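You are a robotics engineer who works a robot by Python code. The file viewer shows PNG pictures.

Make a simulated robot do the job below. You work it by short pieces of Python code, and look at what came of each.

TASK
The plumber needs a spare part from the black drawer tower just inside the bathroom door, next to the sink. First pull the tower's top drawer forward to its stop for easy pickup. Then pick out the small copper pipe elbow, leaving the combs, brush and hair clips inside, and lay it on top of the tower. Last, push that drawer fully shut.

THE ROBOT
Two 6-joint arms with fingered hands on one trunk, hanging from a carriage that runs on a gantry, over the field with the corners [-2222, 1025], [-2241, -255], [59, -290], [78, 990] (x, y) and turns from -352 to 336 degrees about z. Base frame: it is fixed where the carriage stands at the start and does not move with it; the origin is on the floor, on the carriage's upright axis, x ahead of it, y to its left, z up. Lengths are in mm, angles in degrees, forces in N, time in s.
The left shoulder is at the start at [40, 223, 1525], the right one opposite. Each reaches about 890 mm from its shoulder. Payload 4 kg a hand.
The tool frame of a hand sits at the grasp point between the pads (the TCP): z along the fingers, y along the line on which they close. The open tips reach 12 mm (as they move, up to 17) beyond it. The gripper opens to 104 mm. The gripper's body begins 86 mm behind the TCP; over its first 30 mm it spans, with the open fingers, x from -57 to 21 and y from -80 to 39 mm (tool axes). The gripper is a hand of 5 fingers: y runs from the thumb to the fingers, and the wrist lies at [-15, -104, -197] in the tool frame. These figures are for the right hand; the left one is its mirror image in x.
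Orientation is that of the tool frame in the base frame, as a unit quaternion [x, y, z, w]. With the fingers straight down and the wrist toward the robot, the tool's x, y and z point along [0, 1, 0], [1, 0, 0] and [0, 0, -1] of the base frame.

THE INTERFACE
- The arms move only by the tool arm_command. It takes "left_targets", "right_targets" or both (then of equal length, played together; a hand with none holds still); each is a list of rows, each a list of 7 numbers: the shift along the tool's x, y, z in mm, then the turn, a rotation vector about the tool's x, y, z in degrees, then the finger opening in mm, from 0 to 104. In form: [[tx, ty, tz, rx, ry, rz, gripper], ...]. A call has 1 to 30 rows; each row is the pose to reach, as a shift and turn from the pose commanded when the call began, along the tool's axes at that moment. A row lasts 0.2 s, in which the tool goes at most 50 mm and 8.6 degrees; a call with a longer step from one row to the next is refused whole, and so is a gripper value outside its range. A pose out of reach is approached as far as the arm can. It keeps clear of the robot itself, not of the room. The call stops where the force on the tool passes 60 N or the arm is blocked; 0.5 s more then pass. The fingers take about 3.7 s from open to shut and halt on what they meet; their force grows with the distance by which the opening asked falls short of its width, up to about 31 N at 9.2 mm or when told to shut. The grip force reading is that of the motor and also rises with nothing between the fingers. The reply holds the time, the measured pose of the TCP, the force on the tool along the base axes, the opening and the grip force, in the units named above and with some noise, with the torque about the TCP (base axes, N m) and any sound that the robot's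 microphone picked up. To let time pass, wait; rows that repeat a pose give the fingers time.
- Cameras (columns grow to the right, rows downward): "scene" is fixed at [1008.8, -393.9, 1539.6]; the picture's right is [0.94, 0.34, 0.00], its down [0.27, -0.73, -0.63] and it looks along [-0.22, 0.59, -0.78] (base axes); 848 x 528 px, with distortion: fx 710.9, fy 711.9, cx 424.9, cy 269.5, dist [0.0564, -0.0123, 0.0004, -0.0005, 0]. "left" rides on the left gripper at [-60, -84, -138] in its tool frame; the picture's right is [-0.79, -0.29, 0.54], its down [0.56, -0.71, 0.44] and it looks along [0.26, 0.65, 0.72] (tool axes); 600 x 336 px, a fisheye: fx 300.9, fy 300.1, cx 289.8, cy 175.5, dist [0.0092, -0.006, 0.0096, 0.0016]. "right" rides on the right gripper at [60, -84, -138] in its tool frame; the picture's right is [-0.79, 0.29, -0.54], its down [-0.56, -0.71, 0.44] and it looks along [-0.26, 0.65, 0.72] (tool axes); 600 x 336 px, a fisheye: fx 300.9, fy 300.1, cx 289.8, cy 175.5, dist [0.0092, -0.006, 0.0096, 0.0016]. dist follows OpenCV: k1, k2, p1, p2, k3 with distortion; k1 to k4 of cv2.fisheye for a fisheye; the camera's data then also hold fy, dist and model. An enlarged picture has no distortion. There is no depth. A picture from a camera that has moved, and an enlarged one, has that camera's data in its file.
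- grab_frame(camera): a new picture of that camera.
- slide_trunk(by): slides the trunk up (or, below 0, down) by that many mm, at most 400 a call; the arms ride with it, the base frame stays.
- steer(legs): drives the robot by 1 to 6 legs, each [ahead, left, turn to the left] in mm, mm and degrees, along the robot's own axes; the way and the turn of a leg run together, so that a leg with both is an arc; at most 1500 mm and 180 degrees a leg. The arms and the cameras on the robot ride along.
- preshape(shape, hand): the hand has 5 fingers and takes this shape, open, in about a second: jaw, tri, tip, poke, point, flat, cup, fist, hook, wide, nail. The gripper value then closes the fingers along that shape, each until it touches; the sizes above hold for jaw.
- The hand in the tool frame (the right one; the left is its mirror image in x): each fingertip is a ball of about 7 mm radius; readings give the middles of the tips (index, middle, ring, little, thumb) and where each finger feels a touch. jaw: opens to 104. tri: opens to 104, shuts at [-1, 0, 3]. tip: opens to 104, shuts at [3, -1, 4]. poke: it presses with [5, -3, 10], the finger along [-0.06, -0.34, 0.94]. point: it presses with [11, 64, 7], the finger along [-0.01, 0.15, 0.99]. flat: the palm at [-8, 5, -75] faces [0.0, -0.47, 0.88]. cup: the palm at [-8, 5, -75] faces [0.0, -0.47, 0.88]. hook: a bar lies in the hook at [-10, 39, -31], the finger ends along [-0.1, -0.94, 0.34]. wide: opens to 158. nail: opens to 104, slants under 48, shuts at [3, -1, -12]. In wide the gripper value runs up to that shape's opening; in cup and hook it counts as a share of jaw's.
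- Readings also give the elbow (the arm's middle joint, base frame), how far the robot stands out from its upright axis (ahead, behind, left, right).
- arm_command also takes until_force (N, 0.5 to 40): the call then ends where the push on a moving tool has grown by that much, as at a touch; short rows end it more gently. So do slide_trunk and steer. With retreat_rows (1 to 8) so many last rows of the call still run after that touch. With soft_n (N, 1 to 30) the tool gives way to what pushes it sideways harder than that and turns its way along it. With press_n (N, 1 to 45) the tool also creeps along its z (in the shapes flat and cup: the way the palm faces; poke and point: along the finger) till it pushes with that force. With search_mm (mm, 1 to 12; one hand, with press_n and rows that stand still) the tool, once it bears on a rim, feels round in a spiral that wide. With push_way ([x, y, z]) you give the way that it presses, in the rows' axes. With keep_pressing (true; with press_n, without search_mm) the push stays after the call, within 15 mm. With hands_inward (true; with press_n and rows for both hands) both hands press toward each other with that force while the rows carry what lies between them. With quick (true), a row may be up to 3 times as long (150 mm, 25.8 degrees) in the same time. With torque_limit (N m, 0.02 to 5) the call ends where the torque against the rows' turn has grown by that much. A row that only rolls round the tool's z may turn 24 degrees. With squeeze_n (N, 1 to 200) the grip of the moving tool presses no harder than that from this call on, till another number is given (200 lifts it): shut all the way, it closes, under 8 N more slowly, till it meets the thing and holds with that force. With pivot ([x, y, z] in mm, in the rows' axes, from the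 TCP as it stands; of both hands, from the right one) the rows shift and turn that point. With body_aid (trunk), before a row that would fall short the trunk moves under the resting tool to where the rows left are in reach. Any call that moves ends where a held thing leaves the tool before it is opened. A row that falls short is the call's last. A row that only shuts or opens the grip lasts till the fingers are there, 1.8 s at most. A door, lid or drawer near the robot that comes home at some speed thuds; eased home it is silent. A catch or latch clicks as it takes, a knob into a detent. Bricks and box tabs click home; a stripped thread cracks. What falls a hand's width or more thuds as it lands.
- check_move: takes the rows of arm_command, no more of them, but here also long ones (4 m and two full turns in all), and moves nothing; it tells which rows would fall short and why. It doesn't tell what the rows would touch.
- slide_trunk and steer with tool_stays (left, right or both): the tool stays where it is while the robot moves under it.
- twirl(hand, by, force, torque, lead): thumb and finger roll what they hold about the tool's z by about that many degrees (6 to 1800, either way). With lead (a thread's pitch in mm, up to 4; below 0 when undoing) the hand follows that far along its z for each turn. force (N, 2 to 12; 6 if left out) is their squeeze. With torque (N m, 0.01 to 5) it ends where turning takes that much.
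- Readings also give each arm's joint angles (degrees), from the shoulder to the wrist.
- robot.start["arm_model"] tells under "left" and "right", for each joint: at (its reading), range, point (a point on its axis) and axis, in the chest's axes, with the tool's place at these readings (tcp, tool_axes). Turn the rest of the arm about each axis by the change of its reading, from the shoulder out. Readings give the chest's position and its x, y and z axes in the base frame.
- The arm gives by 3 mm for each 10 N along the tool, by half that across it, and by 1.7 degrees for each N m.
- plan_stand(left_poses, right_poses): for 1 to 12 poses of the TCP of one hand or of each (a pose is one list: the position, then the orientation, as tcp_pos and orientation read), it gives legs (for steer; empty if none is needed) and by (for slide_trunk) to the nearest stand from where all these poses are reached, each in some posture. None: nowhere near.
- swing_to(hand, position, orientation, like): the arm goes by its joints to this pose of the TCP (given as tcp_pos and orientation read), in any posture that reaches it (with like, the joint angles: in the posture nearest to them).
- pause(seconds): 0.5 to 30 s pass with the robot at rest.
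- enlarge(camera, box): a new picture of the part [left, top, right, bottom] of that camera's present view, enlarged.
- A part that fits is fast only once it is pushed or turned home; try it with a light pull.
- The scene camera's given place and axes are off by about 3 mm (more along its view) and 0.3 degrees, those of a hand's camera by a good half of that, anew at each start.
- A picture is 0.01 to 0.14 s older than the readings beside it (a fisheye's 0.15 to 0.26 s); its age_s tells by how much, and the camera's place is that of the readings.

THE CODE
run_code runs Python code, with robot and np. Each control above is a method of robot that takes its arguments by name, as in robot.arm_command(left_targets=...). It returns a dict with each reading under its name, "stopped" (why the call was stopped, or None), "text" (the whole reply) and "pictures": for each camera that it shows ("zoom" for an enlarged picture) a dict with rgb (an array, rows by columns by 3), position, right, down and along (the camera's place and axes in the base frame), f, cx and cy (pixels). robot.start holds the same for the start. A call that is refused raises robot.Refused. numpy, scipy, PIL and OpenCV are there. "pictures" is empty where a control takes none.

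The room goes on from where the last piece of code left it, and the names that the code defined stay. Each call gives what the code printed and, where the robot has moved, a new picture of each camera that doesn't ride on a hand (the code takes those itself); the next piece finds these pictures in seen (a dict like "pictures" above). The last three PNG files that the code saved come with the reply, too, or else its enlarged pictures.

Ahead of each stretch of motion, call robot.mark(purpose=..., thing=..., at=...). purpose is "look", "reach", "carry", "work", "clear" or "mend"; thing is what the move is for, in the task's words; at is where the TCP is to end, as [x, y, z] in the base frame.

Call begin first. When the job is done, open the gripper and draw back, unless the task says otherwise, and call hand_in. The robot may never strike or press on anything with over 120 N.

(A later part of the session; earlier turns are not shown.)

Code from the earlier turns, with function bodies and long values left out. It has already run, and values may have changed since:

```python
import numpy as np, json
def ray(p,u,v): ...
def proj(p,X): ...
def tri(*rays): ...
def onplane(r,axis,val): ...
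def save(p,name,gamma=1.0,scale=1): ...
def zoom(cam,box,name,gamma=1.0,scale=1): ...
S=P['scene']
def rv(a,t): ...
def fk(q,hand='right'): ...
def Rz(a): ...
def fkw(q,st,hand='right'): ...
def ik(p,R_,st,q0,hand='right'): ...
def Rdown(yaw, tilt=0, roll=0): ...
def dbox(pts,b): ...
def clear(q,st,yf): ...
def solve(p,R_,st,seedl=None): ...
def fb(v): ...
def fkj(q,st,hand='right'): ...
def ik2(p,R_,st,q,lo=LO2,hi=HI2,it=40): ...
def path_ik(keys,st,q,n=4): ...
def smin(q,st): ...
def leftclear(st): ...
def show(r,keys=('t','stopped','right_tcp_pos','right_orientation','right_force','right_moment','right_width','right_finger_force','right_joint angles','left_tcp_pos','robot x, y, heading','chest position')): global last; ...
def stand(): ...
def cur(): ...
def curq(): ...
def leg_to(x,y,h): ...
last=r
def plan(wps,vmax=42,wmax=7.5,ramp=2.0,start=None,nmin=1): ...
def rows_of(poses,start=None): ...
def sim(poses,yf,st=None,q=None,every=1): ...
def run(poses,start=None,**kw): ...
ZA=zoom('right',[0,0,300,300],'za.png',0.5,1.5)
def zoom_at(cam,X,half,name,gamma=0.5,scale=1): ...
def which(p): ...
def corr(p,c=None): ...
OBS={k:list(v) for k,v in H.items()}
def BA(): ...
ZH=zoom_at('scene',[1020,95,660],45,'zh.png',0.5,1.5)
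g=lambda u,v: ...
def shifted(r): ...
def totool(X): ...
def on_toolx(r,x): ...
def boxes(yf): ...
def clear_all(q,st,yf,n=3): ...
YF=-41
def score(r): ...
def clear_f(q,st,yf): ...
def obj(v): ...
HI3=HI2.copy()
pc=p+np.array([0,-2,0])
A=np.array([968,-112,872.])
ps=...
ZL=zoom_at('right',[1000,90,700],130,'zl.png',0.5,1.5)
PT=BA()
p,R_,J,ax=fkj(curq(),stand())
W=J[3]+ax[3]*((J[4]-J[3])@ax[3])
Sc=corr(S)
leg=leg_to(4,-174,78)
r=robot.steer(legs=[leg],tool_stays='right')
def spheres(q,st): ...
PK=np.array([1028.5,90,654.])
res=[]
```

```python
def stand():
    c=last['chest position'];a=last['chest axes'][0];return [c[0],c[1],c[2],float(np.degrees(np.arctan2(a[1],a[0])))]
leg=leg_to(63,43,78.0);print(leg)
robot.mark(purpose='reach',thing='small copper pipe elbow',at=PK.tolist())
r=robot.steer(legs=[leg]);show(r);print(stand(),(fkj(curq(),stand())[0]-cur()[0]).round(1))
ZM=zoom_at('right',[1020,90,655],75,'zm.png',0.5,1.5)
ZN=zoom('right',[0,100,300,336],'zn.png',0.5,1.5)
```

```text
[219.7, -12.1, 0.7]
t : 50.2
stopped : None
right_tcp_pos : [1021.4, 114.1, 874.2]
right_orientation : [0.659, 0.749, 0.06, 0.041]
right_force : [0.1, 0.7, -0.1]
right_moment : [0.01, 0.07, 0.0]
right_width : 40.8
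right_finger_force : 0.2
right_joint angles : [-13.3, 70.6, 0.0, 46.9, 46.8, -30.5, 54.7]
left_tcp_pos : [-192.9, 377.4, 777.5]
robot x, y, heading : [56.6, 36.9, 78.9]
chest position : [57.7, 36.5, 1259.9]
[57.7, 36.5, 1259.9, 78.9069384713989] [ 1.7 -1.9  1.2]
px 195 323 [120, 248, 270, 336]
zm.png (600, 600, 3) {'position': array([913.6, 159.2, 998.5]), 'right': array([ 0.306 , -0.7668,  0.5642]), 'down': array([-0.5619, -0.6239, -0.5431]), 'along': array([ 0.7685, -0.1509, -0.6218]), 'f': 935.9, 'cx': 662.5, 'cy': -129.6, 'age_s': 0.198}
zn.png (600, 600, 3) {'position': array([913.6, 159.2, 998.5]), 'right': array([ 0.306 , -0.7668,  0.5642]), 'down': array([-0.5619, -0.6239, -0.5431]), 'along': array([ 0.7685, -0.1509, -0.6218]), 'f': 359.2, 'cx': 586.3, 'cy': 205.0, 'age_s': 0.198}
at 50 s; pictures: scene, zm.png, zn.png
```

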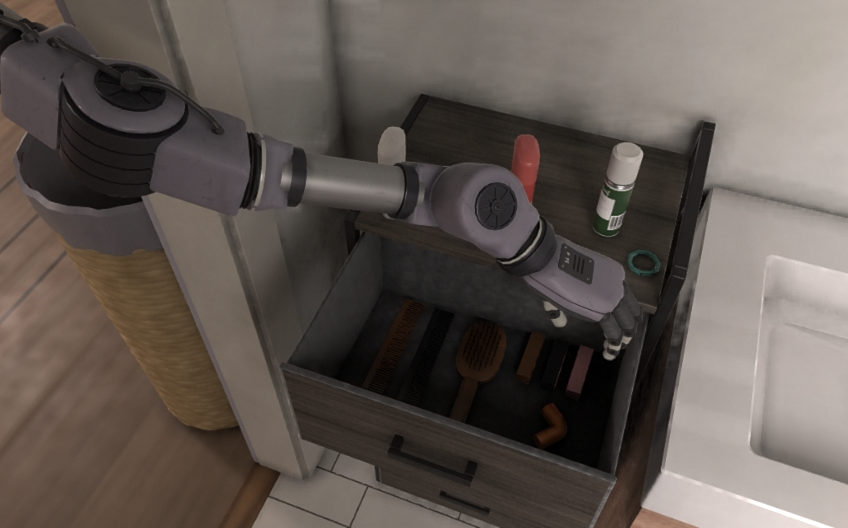

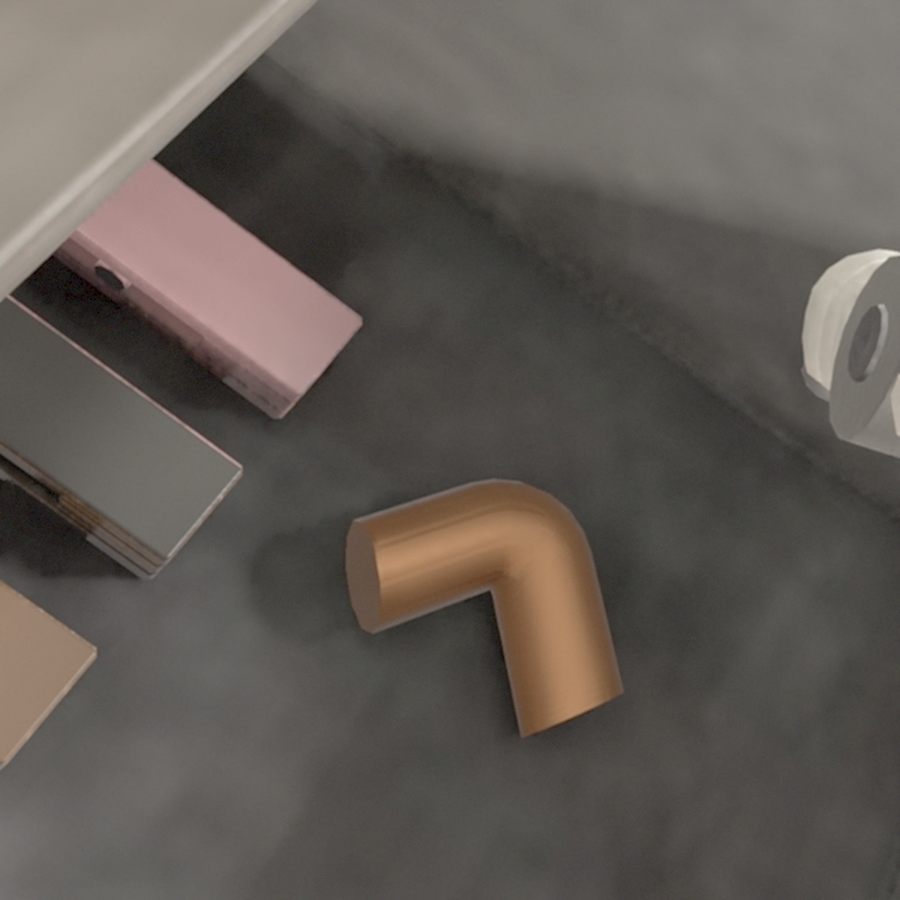

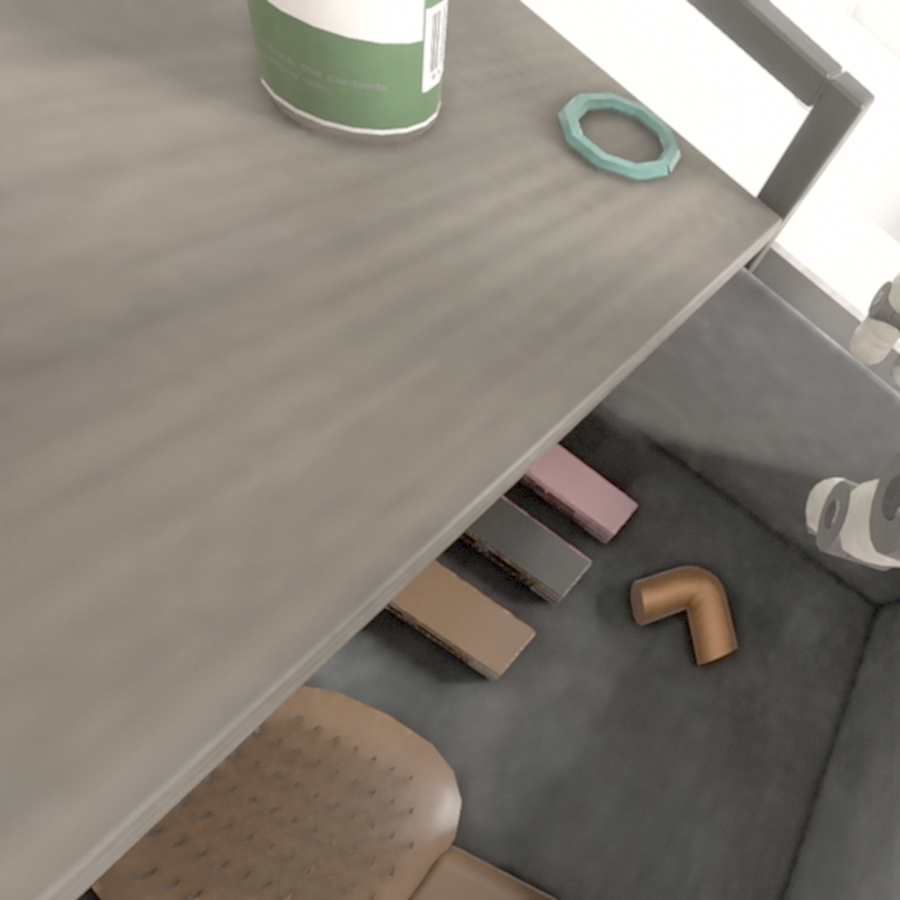

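```python
OBS['e2c'].append((ZM,572/1.5,714/1.5));OBS['e1c'].append((ZM,364/1.5,575/1.5))
OBS['pinkBL'].append((ZM,279/1.5,419/1.5))
OBS['topFR'].append((ZN,781/1.5,219/1.5));OBS['ring'].append((ZN,619/1.5,136/1.5))
OBS['pinkTR']=[(ZH,857/1.5,182/1.5),(ZL,454/1.5,395/1.5),(ZM,363/1.5,320/1.5)]
PT=BA()
for k in ('e1c','e2c','pinkBR','pinkBL','pinkTR','brownBR','topFR','topFL','drTL','drTR','drBL','FBL'):print(k,PT[k],tri(*[ray(corr(a[0]),*a[1:]) for a in OBS[k]])[1])
ze=(PT['e1c'][2]+PT['e2c'][2])/2
print('inner',onplane(ray(corr(ZM),492/1.5,590/1.5),2,ze),'outer',onplane(ray(corr(ZM),560/1.5,502/1.5),2,ze))
print('dia',np.linalg.norm(onplane(ray(corr(ZM),521/1.5,737/1.5),2,ze)-onplane(ray(corr(ZM),624/1.5,691/1.5),2,ze)))
print('floor edge right',onplane(ray(corr(ZN),877/1.5,607/1.5),2,ze-11),onplane(ray(corr(ZN),750/1.5,512/1.5),2,ze-11),'front',onplane(ray(corr(ZN),785/1.5,895/1.5),2,ze-11))
print('right wall top',onplane(ray(corr(ZN),743/1.5,270/1.5),2,827),onplane(ray(corr(ZN),895/1.5,394/1.5),2,827))
```

```text
{'scene': array([ 0.23,  0.24,  0.25,  1.09, -1.3 , -3.43]), 'right': array([-0.17, -0.44, -0.06,  3.1 , -1.01,  0.86])} rms 0.52
e1c [1008.   114.9  655.1] [0.7, 0.8, 0.4]
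e2c [1008.    60.8  654.6] [0.5, 0.4, 0.3]
pinkBR [1047.1  149.5  640.5] [0.6, 0.6]
pinkBL [1027.1  148.4  643.9] [0.3, 0.2, 0.2]
pinkTR [1046.5  147.7  662.4] [0.6, 0.6, 0.3]
brownBR [974.5 152.  639.6] [0.3, 0.3]
topFR [1101.3  179.4  851.5] [0.8, 0.1, 0.4, 0.3]
topFL [705.2 183.9 852.8] [0.1, 0.1, 0.1]
drTL [706.3 129.9 829.8] [0.3, 0.2, 0.4]
drTR [1099.   126.5  826.2] [0.8, 1.2, 1.0]
drBL [706.3 129.2 648.6] [1.0, 1.3, 1.0]
FBL [849.6 101.8 750.7] [0.8, 0.6, 2.5, 0.4, 2.0]
inner [1019.    89.6  654.8] outer [1041.2   86.4  654.8]
dia 23.355513267748957
floor edge right [1087.9  -30.5  643.8] [1090.9   83.8  643.8] front [941.5 -30.5 643.8]
right wall top [1087.3  178.8  827. ] [1085.2   90.5  827. ]
at 50 s; pictures: none, as the robot has not moved
```

```python
PK=np.array([1027.3,90.5,657.]);st0=stand();off=fkj(curq(),st0)[0]-cur()[0]
res=[]
for z in (1015,1025,1035,1045,1055):
   for yaw in (4,7,10):
    for tilt in (5,6.5,8,9.5):
        st=[st0[0],st0[1],z,st0[3]];q,e=ik2(PK+off,Rdown(yaw,tilt,0.5),st,[0,68,42,50,-32,45],it=20)
        if e<.5:
            c,k=clear_f(q,st,YF);res.append((min(c,-smin(q,st)/1.3),z,yaw,tilt,q.round(0).tolist(),round(smin(q,st)),clear_all(q,st,YF,4)))
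for r_ in sorted(res,key=lambda r:-r[0])[:12]:print(r_[1:])
```

```text
(1025, 10, 5, [-14.0, 75.0, 43.0, 65.0, -31.0, 38.0], -20, [(7, 'dR', 'knuckle'), (16, 'dL', 'j5'), (27, 'dF', 'j5'), (41, 'top', 'cam')])
(1025, 10, 6.5, [-21.0, 76.0, 46.0, 64.0, -28.0, 45.0], -20, [(8, 'dR', 'knuckle'), (17, 'dL', 'j5'), (25, 'dF', 'j5'), (43, 'top', 'cam')])
(1025, 7, 8, [-26.0, 77.0, 49.0, 56.0, -26.0, 58.0], -19, [(11, 'dR', 'knuckle'), (15, 'dL', 'j5'), (21, 'dF', 'j5'), (39, 'top', 'cam')])
(1025, 10, 8, [-27.0, 77.0, 49.0, 61.0, -24.0, 53.0], -18, [(9, 'dR', 'knuckle'), (18, 'dL', 'j5'), (23, 'dF', 'j5'), (45, 'top', 'cam')])
(1015, 4, 5, [-19.0, 77.0, 47.0, 60.0, -34.0, 52.0], -18, [(9, 'dR', 'knuckle'), (14, 'dL', 'j5'), (26, 'dF', 'j5'), (30, 'top', 'cam')])
(1025, 7, 6.5, [-20.0, 76.0, 47.0, 59.0, -30.0, 51.0], -20, [(10, 'dR', 'knuckle'), (14, 'dL', 'j5'), (23, 'dF', 'j5'), (37, 'top', 'cam')])
(1025, 7, 9.5, [-31.0, 78.0, 50.0, 52.0, -23.0, 66.0], -18, [(12, 'dR', 'knuckle'), (15, 'dL', 'j5'), (19, 'dF', 'j5'), (42, 'top', 'cam')])
(1015, 7, 5, [-21.0, 78.0, 47.0, 64.0, -31.0, 48.0], -17, [(9, 'dR', 'knuckle'), (18, 'dL', 'j5'), (27, 'dF', 'j5'), (35, 'top', 'cam')])
(1015, 10, 5, [-22.0, 78.0, 46.0, 69.0, -30.0, 42.0], -17, [(7, 'dR', 'knuckle'), (21, 'dL', 'j5'), (29, 'dF', 'j5'), (41, 'top', 'cam')])
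(1025, 10, 9.5, [-32.0, 78.0, 50.0, 57.0, -21.0, 61.0], -17, [(10, 'dR', 'knuckle'), (18, 'dL', 'j5'), (21, 'dF', 'j5'), (47, 'top', 'cam')])
(1025, 7, 5, [-14.0, 74.0, 44.0, 60.0, -33.0, 44.0], -20, [(9, 'dR', 'knuckle'), (13, 'dL', 'j5'), (25, 'dF', 'j5'), (35, 'top', 'cam')])
(1035, 10, 5, [-9.0, 72.0, 41.0, 62.0, -32.0, 34.0], -20, [(7, 'dR', 'knuckle'), (13, 'dL', 'j5'), (27, 'dF', 'j5'), (41, 'top', 'cam')])
at 50 s; pictures: none, as the robot has not moved
```

```python
RP=Rdown(10,7.5,0.5)
ps=plan([([PK[0],PK[1],885],RP,41)],vmax=15)
sim(ps,YF)
cm=robot.check_move(right_targets=rows_of(ps))['text'];print(cm)
if 'every row is in reach' in cm:
    r=run(ps);print(r['right_fingertips'])
    st=stand();st[2]-=cur()[0][2]-PK[2];print(st,clear_all(curq(),st,YF,4))
    if np.linalg.norm(cur()[0][:2]-PK[:2])<3.5:
        r=robot.slide_trunk(by=float(round(695-cur()[0][2])),until_force=5);show(r)
ZO=zoom_at('right',[1025,90,665],75,'zo.png',0.5,1.5)
ZP=zoom('scene',[100,200,660,500],'zp.png',0.55,1.7)
```

```text
0 [1022.  110.  876.] [-15.  71.  47.  48. -30.  54.] 0 (52, 'wallL', 'upper') -27
1 [1024.  102.  880.] [-18.  73.  47.  53. -28.  53.] 0 (52, 'wallL', 'upper') -25
2 [1026.   94.  883.] [-20.  74.  47.  57. -27.  50.] 0 (53, 'wallL', 'upper') -23
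3 [1027.   90.  885.] [-22.  75.  47.  59. -26.  49.] 0 (53, 'wallL', 'upper') -22
every row is in reach
right fingertips at the last pose, as now bent (base frame): [[1055.0, 103.0, 884.0], [1059.0, 85.0, 884.0], [1061.0, 67.0, 888.0], [1063.0, 46.0, 900.0], [1001.0, 85.0, 878.0]]
t : 51.3
stopped : None
right_tcp_pos : [1028.4, 88.9, 884.1]
right_orientation : [0.643, 0.763, 0.055, 0.037]
right_force : [0.1, 0.3, 0.4]
right_moment : [0.02, 0.03, -0.01]
right_width : 40.5
right_finger_force : 0.0
right_joint angles : [-22.1, 75.1, 0.0, 46.8, 59.9, -25.8, 49.1]
left_tcp_pos : [-192.7, 377.6, 777.4]
robot x, y, heading : [56.7, 37.4, 78.9]
chest position : [57.9, 36.8, 1259.9]
  * right joints allow a turn about the tool's z of : [40.0, 0.0]
[[7.8, 28.3, 3.3], [-10.3, 27.1, 3.8], [-28.0, 28.6, 0.1], [-49.4, 28.2, -12.5], [0.1, -28.9, 3.1]]
[57.9, 36.8, np.float64(1032.8000000000002), 78.9069384713989] [(10, 'dR', 'knuckle'), (15, 'dL', 'j5'), (22, 'dF', 'j5'), (45, 'top', 'cam')]
t : 63.6
stopped : None
right_tcp_pos : [1029.0, 89.0, 694.2]
right_orientation : [0.643, 0.763, 0.055, 0.037]
right_force : [0.5, 0.9, -0.4]
right_moment : [0.01, 0.0, -0.02]
right_width : 40.5
right_finger_force : 0.0
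right_joint angles : [-21.3, 74.8, 0.0, 46.5, 59.7, -26.0, 48.4]
left_tcp_pos : [-193.7, 377.8, 589.1]
robot x, y, heading : [56.8, 37.4, 78.9]
chest position : [59.4, 38.9, 1070.2]
px 257 257 [181, 182, 331, 332]
zo.png (600, 600, 3) {'position': array([918.9, 130.8, 819.9]), 'right': array([ 0.3467, -0.7465,  0.5679]), 'down': array([-0.5396, -0.654 , -0.5302]), 'along': array([ 0.7672, -0.1226, -0.6296]), 'f': 1033.9, 'cx': 437.4, 'cy': -22.8, 'age_s': 0.187}
zp.png (527, 848, 3) {'position': array([1008.8, -393.9, 1539.6]), 'right': array([0.9395, 0.3425, 0.    ]), 'down': array([ 0.2655, -0.7284, -0.6316]), 'along': array([-0.2163,  0.5934, -0.7753]), 'f': 1086.7, 'cx': 490.6, 'cy': 141.5, 'age_s': 0.102}
at 64 s; pictures: scene, zo.png, zp.png
```

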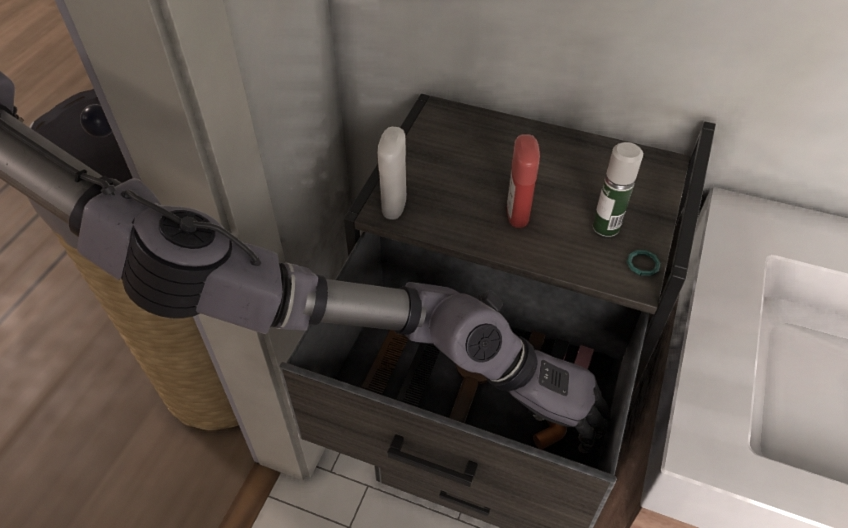

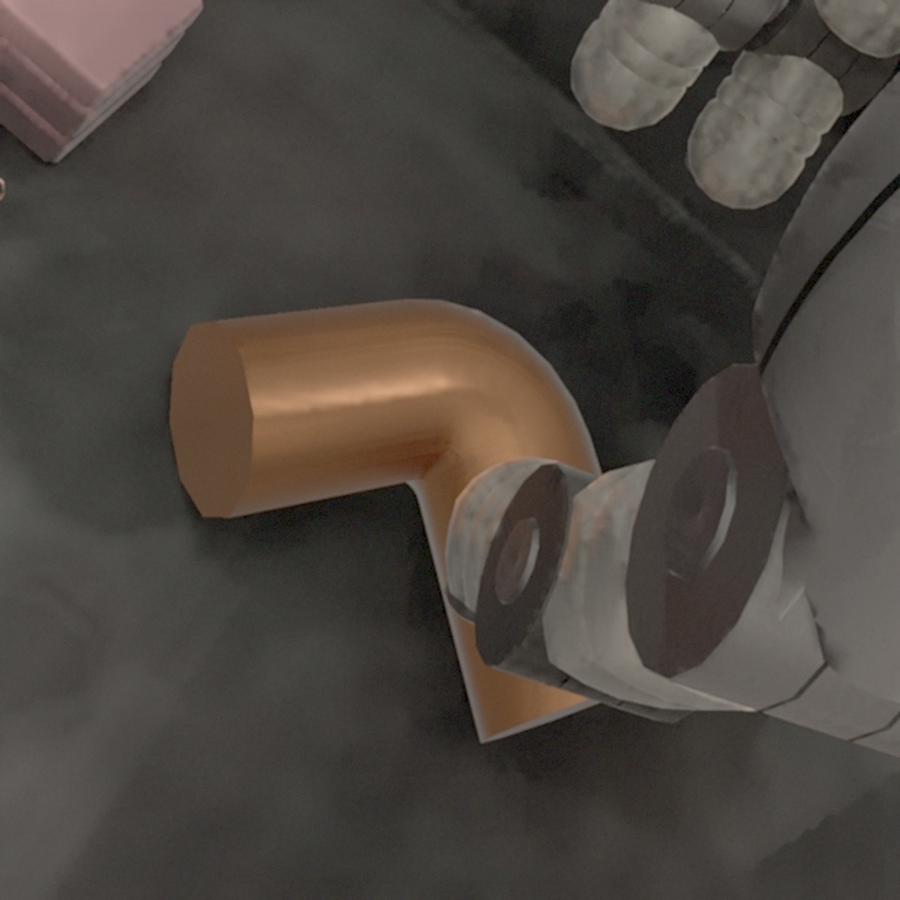

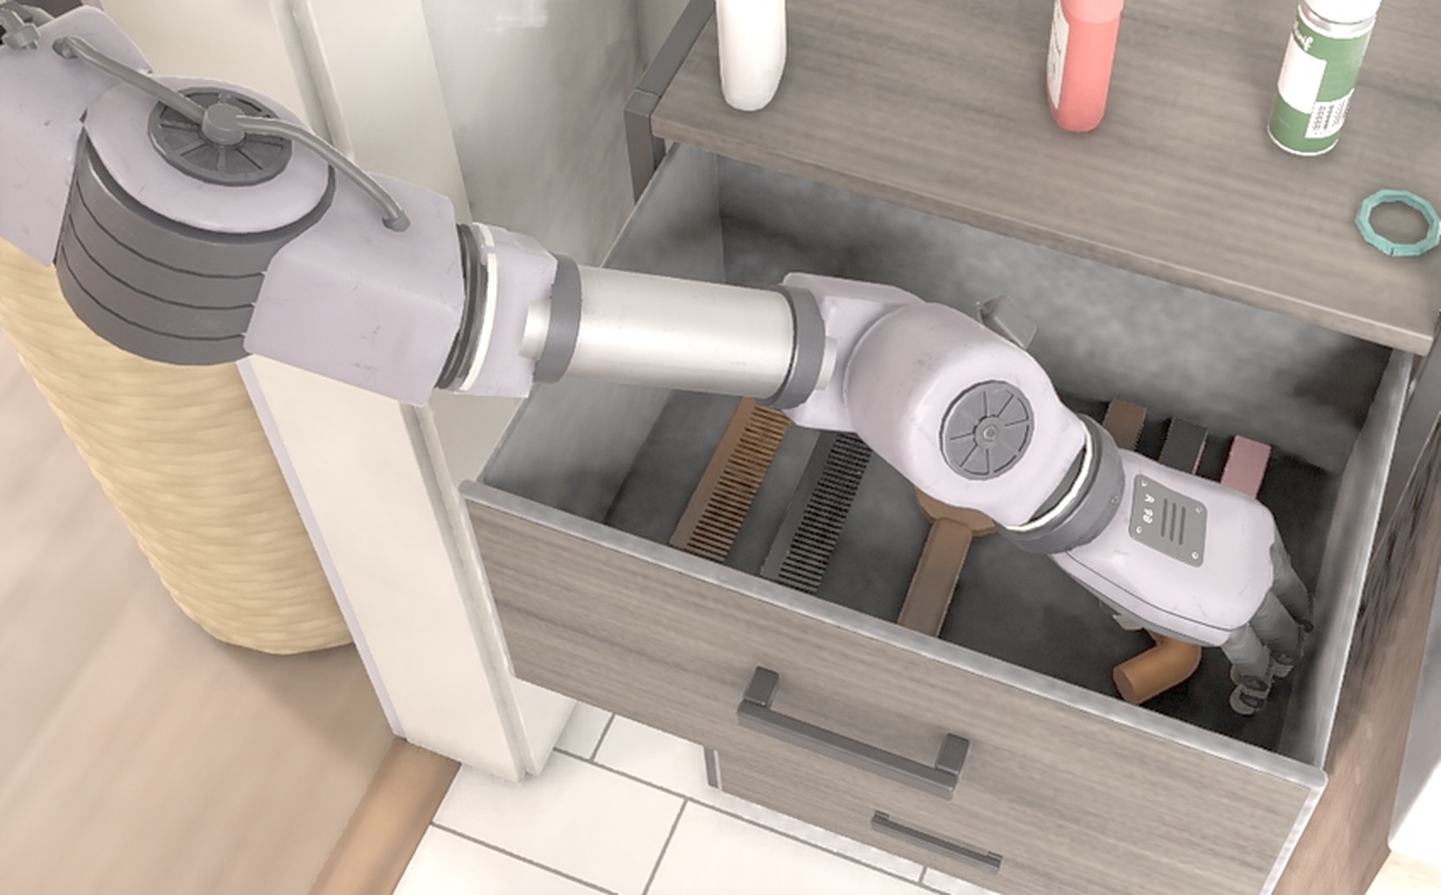

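```python
Oc=corr(ZO);p,R_=cur();ft=np.array(last['right_fingertips']);tips=p+ft@R_.T
print('tips',tips.round(1));print((proj(Oc,tips)*1.5).round(0))
print('e1c',onplane(ray(Oc,211/1.5,419/1.5),2,655),'inner',onplane(ray(Oc,412/1.5,485/1.5),2,655),tri(ray(Oc,211/1.5,419/1.5),*[ray(corr(a[0]),*a[1:]) for a in OBS['e1c']]))
_,_,J,ax=fkj(curq(),stand());print('elbow',J[2].round(0),'J5',J[3].round(0),'ax4',ax[2].round(2),'ax5',ax[3].round(2))
Pc=corr(ZP);print('J5 px',proj(Pc,J[3])*1.7,'elbow px',proj(Pc,J[2])*1.7)
n3=np.cross(ax[3],ax[2])
for k,a in {'near bottom':(427,402),'near top':(460,285),'far top':(450,195)}.items():
    o,d=ray(Pc,a[0]/1.7,a[1]/1.7)
    for s in (-20,-12,-5):
        X=o+d*((J[3]+ax[3]*s-o)@ax[3])/(d@ax[3]);print(k,s,X.round(0),round((X-J[3])@ax[2]),round((X-J[3])@n3))
print('wall top',onplane(ray(Pc,478/1.7,481/1.7),2,829),onplane(ray(Pc,675/1.7,143/1.7),2,829))
```

```text
tips [[1055.7  101.5  694.8]
 [1057.7   83.5  693.9]
 [1061.7   66.2  697.5]
 [1063.4   44.6  709.6]
 [1001.1   84.4  687.3]]
[[ 627.   66.]
 [ 739.  155.]
 [ 869.  211.]
 [1066.  272.]
 [ 512.  547.]]
e1c [1009.3  112.3  655. ] inner [1018.5   88.3  655. ] (array([1007.7,  114. ,  657.2]), [1.5, 0.9, 1.2, 1.1])
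elbow [611. -33. 975.] J5 [704. -12. 935.] ax4 [0.32 0.29 0.9 ] ax5 [ 0.77  0.47 -0.43]
J5 px [[447.18814829 307.43609309]] elbow px [[198.77464444 224.1323257 ]]
near bottom -20 [732. -74. 965.] 18 69
near bottom -12 [721. -60. 940.] -4 50
near bottom -5 [710. -48. 919.] -23 32
near top -20 [ 740.  -47. 1008.] 67 55
near top -12 [729. -32. 985.] 47 34
near top -5 [718. -19. 965.] 30 16
far top -20 [ 716.   -8. 1007.] 70 9
far top -12 [704.   8. 984.] 50 -13
far top -5 [693.  23. 964.] 33 -33
wall top [709.  -28.9 829. ] [712.6 191.8 829. ]
at 64 s; pictures: none, as the robot has not moved
```

```python
r=robot.slide_trunk(by=-28,until_force=4);show(r)
if not r['stopped']:
    p,R_=cur();RP=Rdown(9.5,5.5,0.5)
    ps=plan([([1027.8,91.2,656],RP,41)],vmax=4,ramp=1)
    sim(ps,YF);print(clear_all(ik2(ps[-1][0],RP,stand(),curq())[0],stand(),YF))
    r=run(ps,until_force=2.5)
p,R_=cur();print((p+np.array(last['right_fingertips'])@R_.T).round(1))
ZO2=zoom_at('right',[1025,90,660],75,'zo.png',0.5,1.5)
```

```text
t : 66.0
stopped : None
right_tcp_pos : [1029.1, 89.5, 667.5]
right_orientation : [0.643, 0.763, 0.055, 0.037]
right_force : [0.0, -0.3, 0.7]
right_moment : [0.01, 0.0, 0.0]
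right_width : 40.5
right_finger_force : 0.1
right_joint angles : [-20.8, 74.5, 0.0, 46.3, 59.5, -26.2, 48.0]
left_tcp_pos : [-193.5, 377.9, 560.6]
robot x, y, heading : [56.8, 37.4, 78.9]
chest position : [57.5, 37.1, 1043.4]
0 [1029.   90.  665.] [-16.  73.  44.  59. -28.  44.] 0 (9, 'dR', 'knuckle') -22
1 [1028.   90.  662.] [-12.  72.  43.  59. -30.  40.] 0 (9, 'dR', 'knuckle') -22
2 [1028.   91.  659.] [ -9.  71.  41.  59. -31.  37.] 0 (9, 'dR', 'knuckle') -22
3 [1028.   91.  656.] [ -6.  70.  39.  58. -32.  35.] 0 (8, 'dL', 'j5') -21
[(8, 'dL', 'j5'), (9, 'dR', 'knuckle'), (26, 'dF', 'j5')]
t : 67.3
stopped : stopped in row 4 (right hand): the force on the tool changed by as much as was asked; the commanded pose now lies on the row's line, as far along as the tool got
right_tcp_pos : [1027.6, 90.8, 662.2]
right_orientation : [0.643, 0.764, 0.044, 0.031]
right_force : [0.2, 0.4, 0.3]
right_moment : [0.02, 0.02, 0.03]
right_width : 40.9
right_finger_force : 0.1
right_joint angles : [-14.0, 72.7, 0.0, 43.3, 60.1, -29.6, 40.9]
left_tcp_pos : [-193.4, 378.1, 560.6]
robot x, y, heading : [56.7, 37.4, 78.9]
chest position : [57.6, 37.3, 1043.4]
  * right joints allow a turn about the tool's z of : [30.0, 0.0]
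  * stopped in row 4 (right hand) : the force on the tool changed by as much as was asked; the commanded pose now lies on the row's line, as far along as the tool got
[[1054.3  103.4  662. ]
 [1056.3   85.3  661.2]
 [1060.4   68.1  664.9]
 [1062.4   46.6  677.2]
 [ 999.6   86.1  656. ]]
px 281 243 [205, 167, 355, 317]
zo.png (600, 600, 3) {'position': array([921.7, 132.5, 790.8]), 'right': array([ 0.3596, -0.7425,  0.5651]), 'down': array([-0.5507, -0.6578, -0.5139]), 'along': array([ 0.7533, -0.1264, -0.6455]), 'f': 1085.7, 'cx': 340.8, 'cy': 31.3, 'age_s': 0.183}
at 67 s; pictures: scene, zo.png
```

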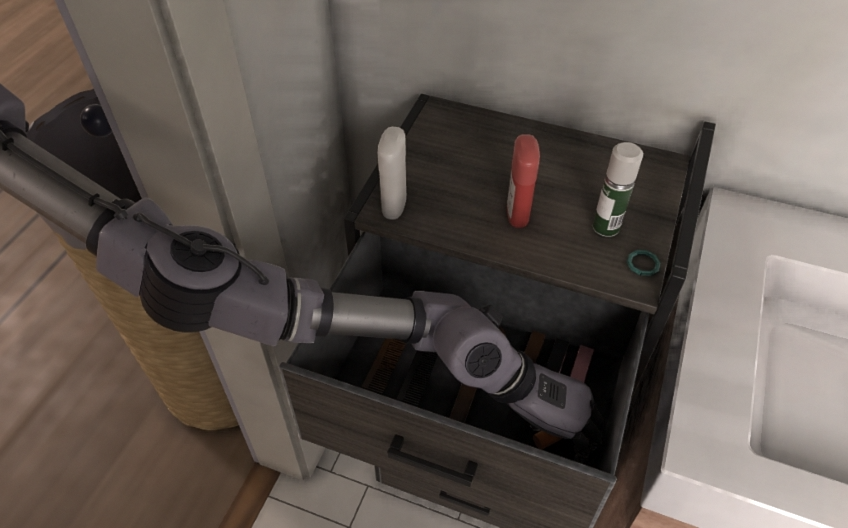

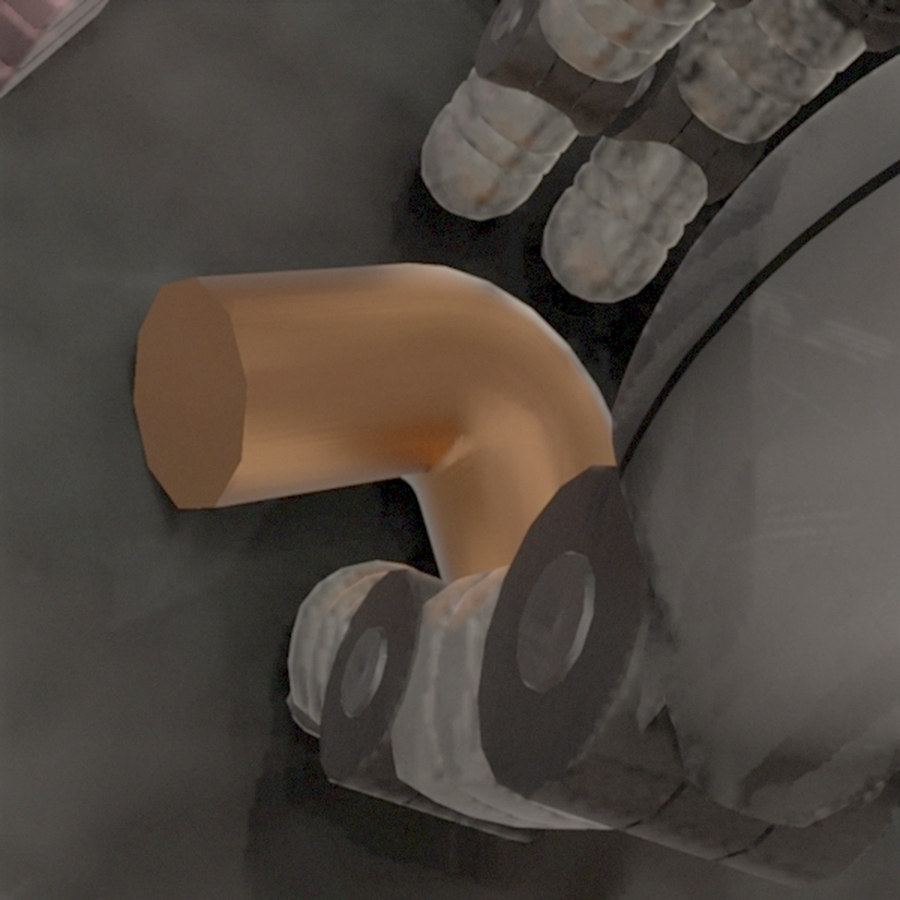

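```python
r=robot.arm_command(right_targets=[[0,0,0,0,0,0,0]]*2,squeeze_n=14);plan.w=0;show(r);print(r['right_fingertips'])
ZO3=zoom_at('right',[1025,90,660],75,'zo.png',0.5,1.5)
```

```text
t : 69.2
stopped : None
right_tcp_pos : [1027.6, 90.6, 662.1]
right_orientation : [0.644, 0.763, 0.04, 0.029]
right_force : [0.7, 0.6, 0.0]
right_moment : [-0.01, 0.02, -0.02]
right_width : 16.5
right_finger_force : 13.6
right_joint angles : [-12.3, 72.4, 0.0, 42.5, 60.4, -30.6, 39.0]
left_tcp_pos : [-193.3, 377.9, 560.6]
robot x, y, heading : [56.8, 37.4, 78.9]
chest position : [57.6, 37.1, 1043.4]
  * left_mean force : [-0.04, -0.18, 0.12]
  * right_mean force : [0.03, 0.16, 0.29]
  * right_touch : [[4.4, 11.5, 4.0], [-9.5, 9.8, 3.9], None, None, [0.0, -13.8, 2.6]]
  * right joints allow a turn about the tool's z of : [30.0, 0.0]
[[7.9, 15.6, 3.9], [-9.5, 14.6, 3.8], [-26.4, 7.6, 0.4], [-44.7, 8.4, -11.9], [-2.0, -19.6, 3.0]]
px 283 241 [207, 165, 357, 315]
zo.png (600, 600, 3) {'position': array([921.7, 132.7, 790.1]), 'right': array([ 0.3648, -0.7415,  0.5632]), 'down': array([-0.5547, -0.6589, -0.5082]), 'along': array([ 0.7479, -0.127 , -0.6516]), 'f': 1090.1, 'cx': 332.4, 'cy': 38.8, 'age_s': 0.207}
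at 69 s; pictures: scene, zo.png
```

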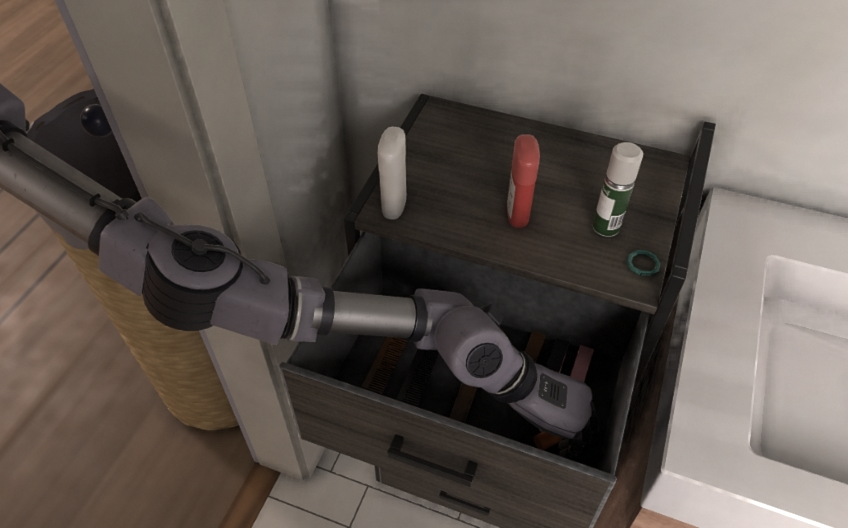

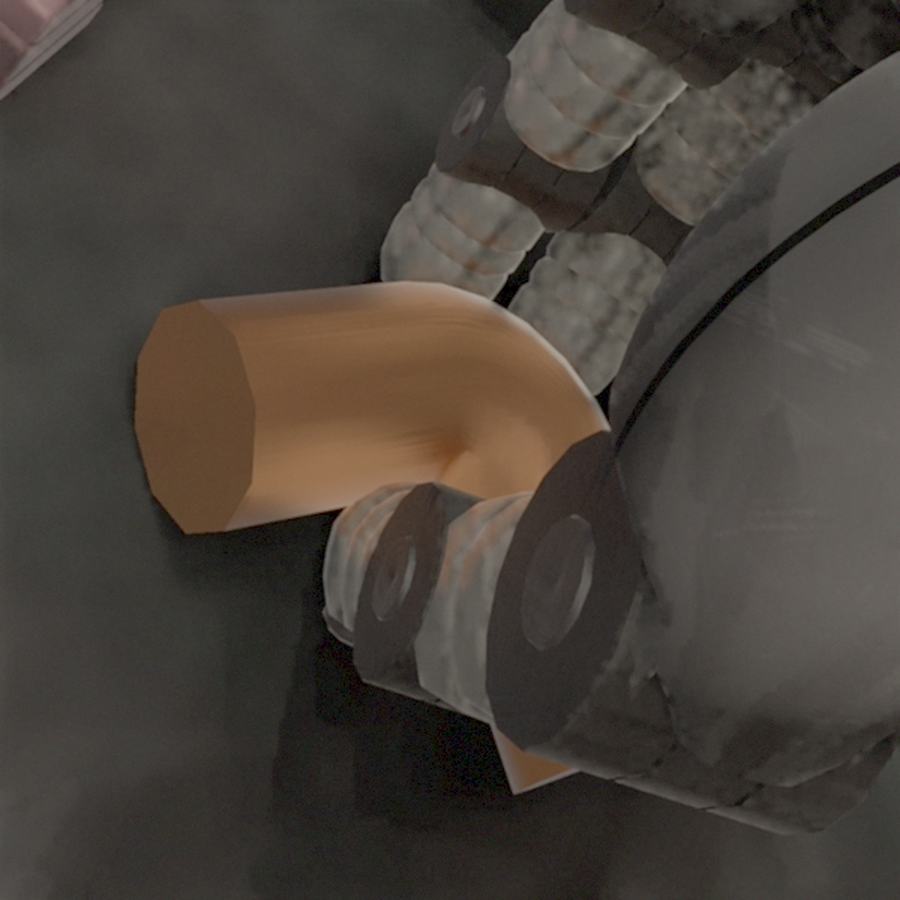

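```python
pG,RGr=cur();Ac=corr(ZA);Sc=corr(S)
for k,a in {'w front':(352,297),'w right':(377,282),'w left':(315,288),'w backleft':(283,248),'r front':(648,295),'r left front':(633,291),'r backleft':(595,246)}.items(): print(k,onplane(ray(Ac,a[0]/1.5,a[1]/1.5),2,852))
for k,a in {'w top right':(811,270),'w top left':(757,300),'r top left':(1027,305),'r top right':(1078,290)}.items(): print(k,onplane(ray(Sc,a[0]/2,a[1]/2),2,965))
print('w right silhouette',[onplane(ray(Ac,368/1.5,140/1.5),1,y) for y in (215,235)])
PL=np.array([815,232,pG[2]+204.5]);st0=stand()
for L in (230,260,290):
  for dy in (70,78):
    st=list(st0);st[2]+=L;p0=pG+[0,0,L];RL=Rz(dy)@RGr
    ps=plan([([900,115,p0[2]-8],Rz(dy*.6)@RGr,0),([826,175,895],Rz(dy*.95)@RGr,0),(PL+[0,0,12],RL,0)],start=(p0,RGr),vmax=34)
    q=curq();o=[]
    for p_,R_,w in ps:
        q,e=ik2(p_,R_,st,q,hi=HI3);o.append((round(e),round(smin(q,st)),clear_all(q,st,YF,1)[0][0]))
    print(L,dy,o,q.round(0),clear_all(q,st,YF))
```

```text
w front [749.6 206.4 852. ]
w right [760.9 220.2 852. ]
w left [736.9 209.4 852. ]
w backleft [728.9 234.6 852. ]
r front [914.5 249.4 852. ]
r left front [903.9 250.8 852. ]
r backleft [889.9 293.  852. ]
w top right [755.2 247.8 965. ]
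w top left [734.1 210.6 965. ]
r top left [890.1 261.6 965. ]
r top right [915.8 285.2 965. ]
w right silhouette [array([761.6, 215. , 930.8]), array([763.7, 235. , 918.7])]
230 70 [(0, -22, 53), (7, -2, 49), (37, -4, 48), (59, -13, 48), (61, -14, 47), (68, -15, 47), (75, -16, 47), (82, -16, 47), (88, -17, 46), (94, -18, 30), (93, -19, 6), (80, -19, -1), (72, -19, -2)] [-44.  89.  63. 162. -32. -78.] [(-2, 'top', 'knuckle'), (19, 'red', 'knuckle'), (39, 'white', 'knuckle')]
230 78 [(0, -22, 52), (0, -5, 51), (59, -9, 48), (51, -13, 48), (51, -14, 47), (57, -15, 47), (64, -16, 47), (70, -17, 47), (74, -17, 47), (78, -17, 46), (82, -18, 33), (78, -19, 17), (64, -20, 12), (54, -20, 12)] [-42.  89.  61. 162. -38. -84.] [(12, 'top', 'knuckle'), (13, 'red', 'knuckle'), (32, 'white', 'knuckle')]
260 70 [(0, -21, 53), (4, 0, 48), (77, -10, 48), (64, -13, 48), (64, -14, 47), (69, -15, 47), (74, -16, 47), (78, -16, 47), (80, -17, 46), (78, -18, 40), (67, -19, 29), (48, -18, 12), (35, -18, 6)] [-43.  89.  66. 162. -26. -79.] [(6, 'red', 'knuckle'), (30, 'top', 'knuckle'), (35, 'white', 'knuckle')]
260 78 [(0, -22, 53), (4, 0, 48), (73, -10, 48), (56, -13, 48), (55, -14, 47), (59, -15, 47), (64, -16, 47), (70, -17, 47), (72, -18, 47), (72, -18, 47), (66, -19, 46), (52, -19, 27), (29, -19, 7), (8, -20, 9)] [-39.  89.  65. 162. -33. -83.] [(9, 'red', 'knuckle'), (29, 'white', 'knuckle'), (46, 'wallL', 'upper')]
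290 70 [(0, -21, 53), (5, 0, 48), (77, -11, 48), (64, -13, 48), (64, -14, 47), (69, -15, 47), (74, -16, 47), (76, -17, 47), (74, -19, 48), (64, -21, 48), (43, -21, 23), (3, -21, 11), (0, -24, 10)] [-35.  83.  69. 148. -23. -68.] [(10, 'red', 'knuckle'), (29, 'white', 'palm'), (51, 'top', 'knuckle')]
290 78 [(0, -22, 53), (5, 0, 48), (75, -10, 48), (56, -13, 48), (55, -14, 47), (59, -15, 47), (64, -16, 47), (69, -17, 47), (70, -19, 48), (65, -21, 49), (52, -24, 49), (24, -26, 24), (0, -33, 12), (0, -37, 10)] [-27.  78.  65. 139. -34. -71.] [(10, 'red', 'knuckle'), (27, 'white', 'knuckle'), (51, 'top', 'knuckle')]
at 69 s; pictures: none, as the robot has not moved
```

```python
PL=np.array([816,229,pG[2]+204.5]);dy=80;RL=Rz(dy)@RGr
for L in (235,250):
  for bx,by_,dh in ((-60,0,0),(-75,0,0),(-70,12,-1)):
    st=np.array(st0)+[bx,by_,L,dh];p0,R0,_,_=fkj(curq(),st)
    def via(f,z):
        R_=Rz(dy*f)@RGr;w0=p0+R0@[-15,-104,-197];w1=PL+RL@[-15,-104,-197];X=w0+(w1-w0)*f-R_@[-15,-104,-197];X[2]=z;return X,R_,0
    v1=via(.4,p0[2]);v2=via(.8,p0[2]-8);v1[0][1]-=22;v2[0][1]-=22;v2[0][0]-=6
    ps=plan([v1,v2,(PL+[0,0,10],RL,0)],start=(p0,R0),vmax=30)
    q=curq();o=[]
    for p_,R_,w in ps:
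        q,e=ik2(p_,R_,st,q,hi=HI3);o.append((round(e),round(smin(q,st)),clear_all(q,st,YF,1)[0][0]))
    print(L,bx,by_,dh,v1[0].round(0),v2[0].round(0),o,q.round(0),clear_all(q,st,YF))
```

```text
235 -60 0 0 [923. 146. 898.] [848. 196. 890.] [(0, -22, 62), (0, -22, 64), (0, -22, 64), (0, -22, 63), (0, -22, 61), (0, -22, 43), (0, -22, 29), (0, -23, 18), (0, -24, 12), (0, -27, 6), (0, -31, 3), (0, -35, 6), (0, -35, 10)] [ -3.  73.  47. 121. -56. -70.] [(10, 'red', 'knuckle'), (27, 'white', 'knuckle'), (49, 'top', 'knuckle')]
235 -75 0 0 [914. 146. 898.] [845. 196. 890.] [(0, -22, 64), (0, -22, 65), (0, -23, 65), (0, -23, 64), (0, -24, 58), (0, -25, 42), (0, -25, 29), (0, -26, 18), (0, -27, 13), (0, -29, 7), (0, -29, 3), (0, -26, 6), (0, -22, 9)] [ 14.  68.  35. 107. -65. -74.] [(9, 'red', 'knuckle'), (28, 'white', 'knuckle'), (32, 'wallL', 'upper')]
235 -70 12 -1 [917. 144. 898.] [846. 195. 890.] [(0, -22, 59), (0, -22, 61), (0, -23, 61), (0, -23, 60), (0, -24, 59), (0, -24, 45), (0, -25, 32), (0, -26, 19), (0, -27, 14), (0, -29, 7), (0, -32, 4), (0, -31, 6), (0, -29, 9)] [  7.  70.  40. 113. -62. -73.] [(9, 'red', 'knuckle'), (28, 'white', 'knuckle'), (36, 'wallL', 'upper')]
250 -60 0 0 [923. 146. 913.] [848. 196. 905.] [(0, -22, 62), (0, -22, 64), (0, -22, 64), (0, -22, 63), (0, -22, 61), (0, -22, 43), (0, -22, 29), (0, -23, 18), (0, -24, 12), (0, -27, 6), (0, -32, 3), (0, -35, 6), (0, -34, 9)] [  2.  70.  43. 116. -58. -72.] [(9, 'red', 'knuckle'), (28, 'white', 'knuckle'), (46, 'wallL', 'upper')]
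250 -75 0 0 [914. 146. 913.] [845. 196. 905.] [(0, -22, 64), (0, -22, 65), (0, -23, 65), (0, -23, 64), (0, -24, 58), (0, -25, 42), (0, -25, 29), (0, -26, 18), (0, -27, 13), (0, -29, 7), (0, -29, 3), (0, -20, 6), (0, -5, 4)] [ 25.  65.  24.  99. -68. -80.] [(4, 'wallL', 'upper'), (10, 'red', 'knuckle'), (27, 'white', 'knuckle')]
250 -70 12 -1 [917. 144. 913.] [846. 195. 905.] [(0, -22, 59), (0, -22, 61), (0, -23, 61), (0, -23, 60), (0, -24, 59), (0, -24, 45), (0, -25, 32), (0, -26, 19), (0, -27, 14), (0, -29, 7), (0, -32, 4), (0, -28, 6), (0, -23, 9)] [ 13.  67.  35. 108. -64. -75.] [(9, 'red', 'knuckle'), (27, 'wallL', 'upper'), (28, 'white', 'knuckle')]
at 69 s; pictures: none, as the robot has not moved
```

```python
PL=np.array([813,227,pG[2]+204.5])
def carry_plan(p0,R0):
    return plan([([p0[0]-55,118,p0[2]],Rz(dy*.42)@RGr,0),([830,160,p0[2]-6],Rz(dy*.9)@RGr,0),(PL+[0,0,9],RL,0)],start=(p0,R0),vmax=26)
for L,bx in ((232,-60),(232,-66),(232,-72)):
    st=np.array(st0)+[bx,0,L,0];p0,R0,_,_=fkj(curq(),st)
    ps=carry_plan(p0,R0);q=curq();o=[]
    for p_,R_,w in ps:
        q,e=ik2(p_,R_,st,q,hi=HI3);o.append((round(e),round(smin(q,st)),clear_all(q,st,YF,1)[0][0]))
    print(L,bx,o,q.round(0),clear_all(q,st,YF))
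robot.mark(purpose='carry',thing='small copper pipe elbow',at=PL.round().tolist())
r=robot.slide_trunk(by=232);show(r)
ZO4=zoom_at('right',cur()[0],75,'zo.png',0.5,1.5)
```

```text
232 -60 [(0, -22, 64), (0, -19, 67), (0, -14, 63), (0, -13, 58), (0, -15, 57), (3, -15, 57), (14, -17, 57), (19, -18, 58), (21, -19, 58), (17, -20, 56), (0, -23, 36), (0, -29, 20), (0, -34, 14), (0, -36, 13)] [ -7.  75.  49. 125. -54. -71.] [(13, 'red', 'knuckle'), (24, 'white', 'knuckle'), (48, 'top', 'knuckle')]
232 -66 [(0, -22, 66), (0, -19, 69), (0, -13, 64), (0, -13, 60), (0, -14, 59), (0, -16, 59), (10, -17, 60), (12, -18, 60), (10, -20, 60), (0, -22, 49), (0, -26, 36), (0, -30, 20), (0, -33, 14), (0, -34, 13)] [ -1.  73.  45. 120. -57. -71.] [(13, 'red', 'knuckle'), (24, 'white', 'knuckle'), (48, 'top', 'knuckle')]
232 -72 [(0, -22, 67), (0, -19, 71), (0, -12, 65), (0, -12, 60), (0, -14, 59), (0, -16, 60), (0, -18, 61), (0, -19, 59), (0, -21, 56), (0, -24, 50), (0, -27, 36), (0, -30, 20), (0, -30, 14), (0, -30, 13)] [  5.  71.  41. 115. -60. -72.] [(13, 'red', 'knuckle'), (24, 'white', 'knuckle'), (44, 'wallL', 'upper')]
t : 72.4
stopped : None
right_tcp_pos : [1026.5, 90.8, 893.1]
right_orientation : [0.644, 0.764, 0.04, 0.029]
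right_force : [-0.1, -0.1, -0.2]
right_moment : [-0.01, 0.01, 0.01]
right_width : 16.0
right_finger_force : 14.3
right_joint angles : [-12.7, 72.4, 0.0, 42.7, 60.5, -30.4, 39.3]
left_tcp_pos : [-193.1, 377.2, 793.5]
robot x, y, heading : [56.7, 37.4, 78.9]
chest position : [57.5, 39.5, 1274.8]
  * right_touch : [[5.8, 10.4, 3.8], [-9.5, 10.6, 4.2], None, None, [-0.4, -14.0, 3.6]]
px 283 236 [207, 160, 357, 310]
zo.png (600, 600, 3) {'position': array([ 921.3,  131.8, 1022.4]), 'right': array([ 0.3643, -0.7421,  0.5627]), 'down': array([-0.5558, -0.658 , -0.5079]), 'along': array([ 0.7472, -0.1277, -0.6522]), 'f': 1098.1, 'cx': 332.4, 'cy': 58.2, 'age_s': 0.197}
at 72 s; pictures: scene, zo.png
```

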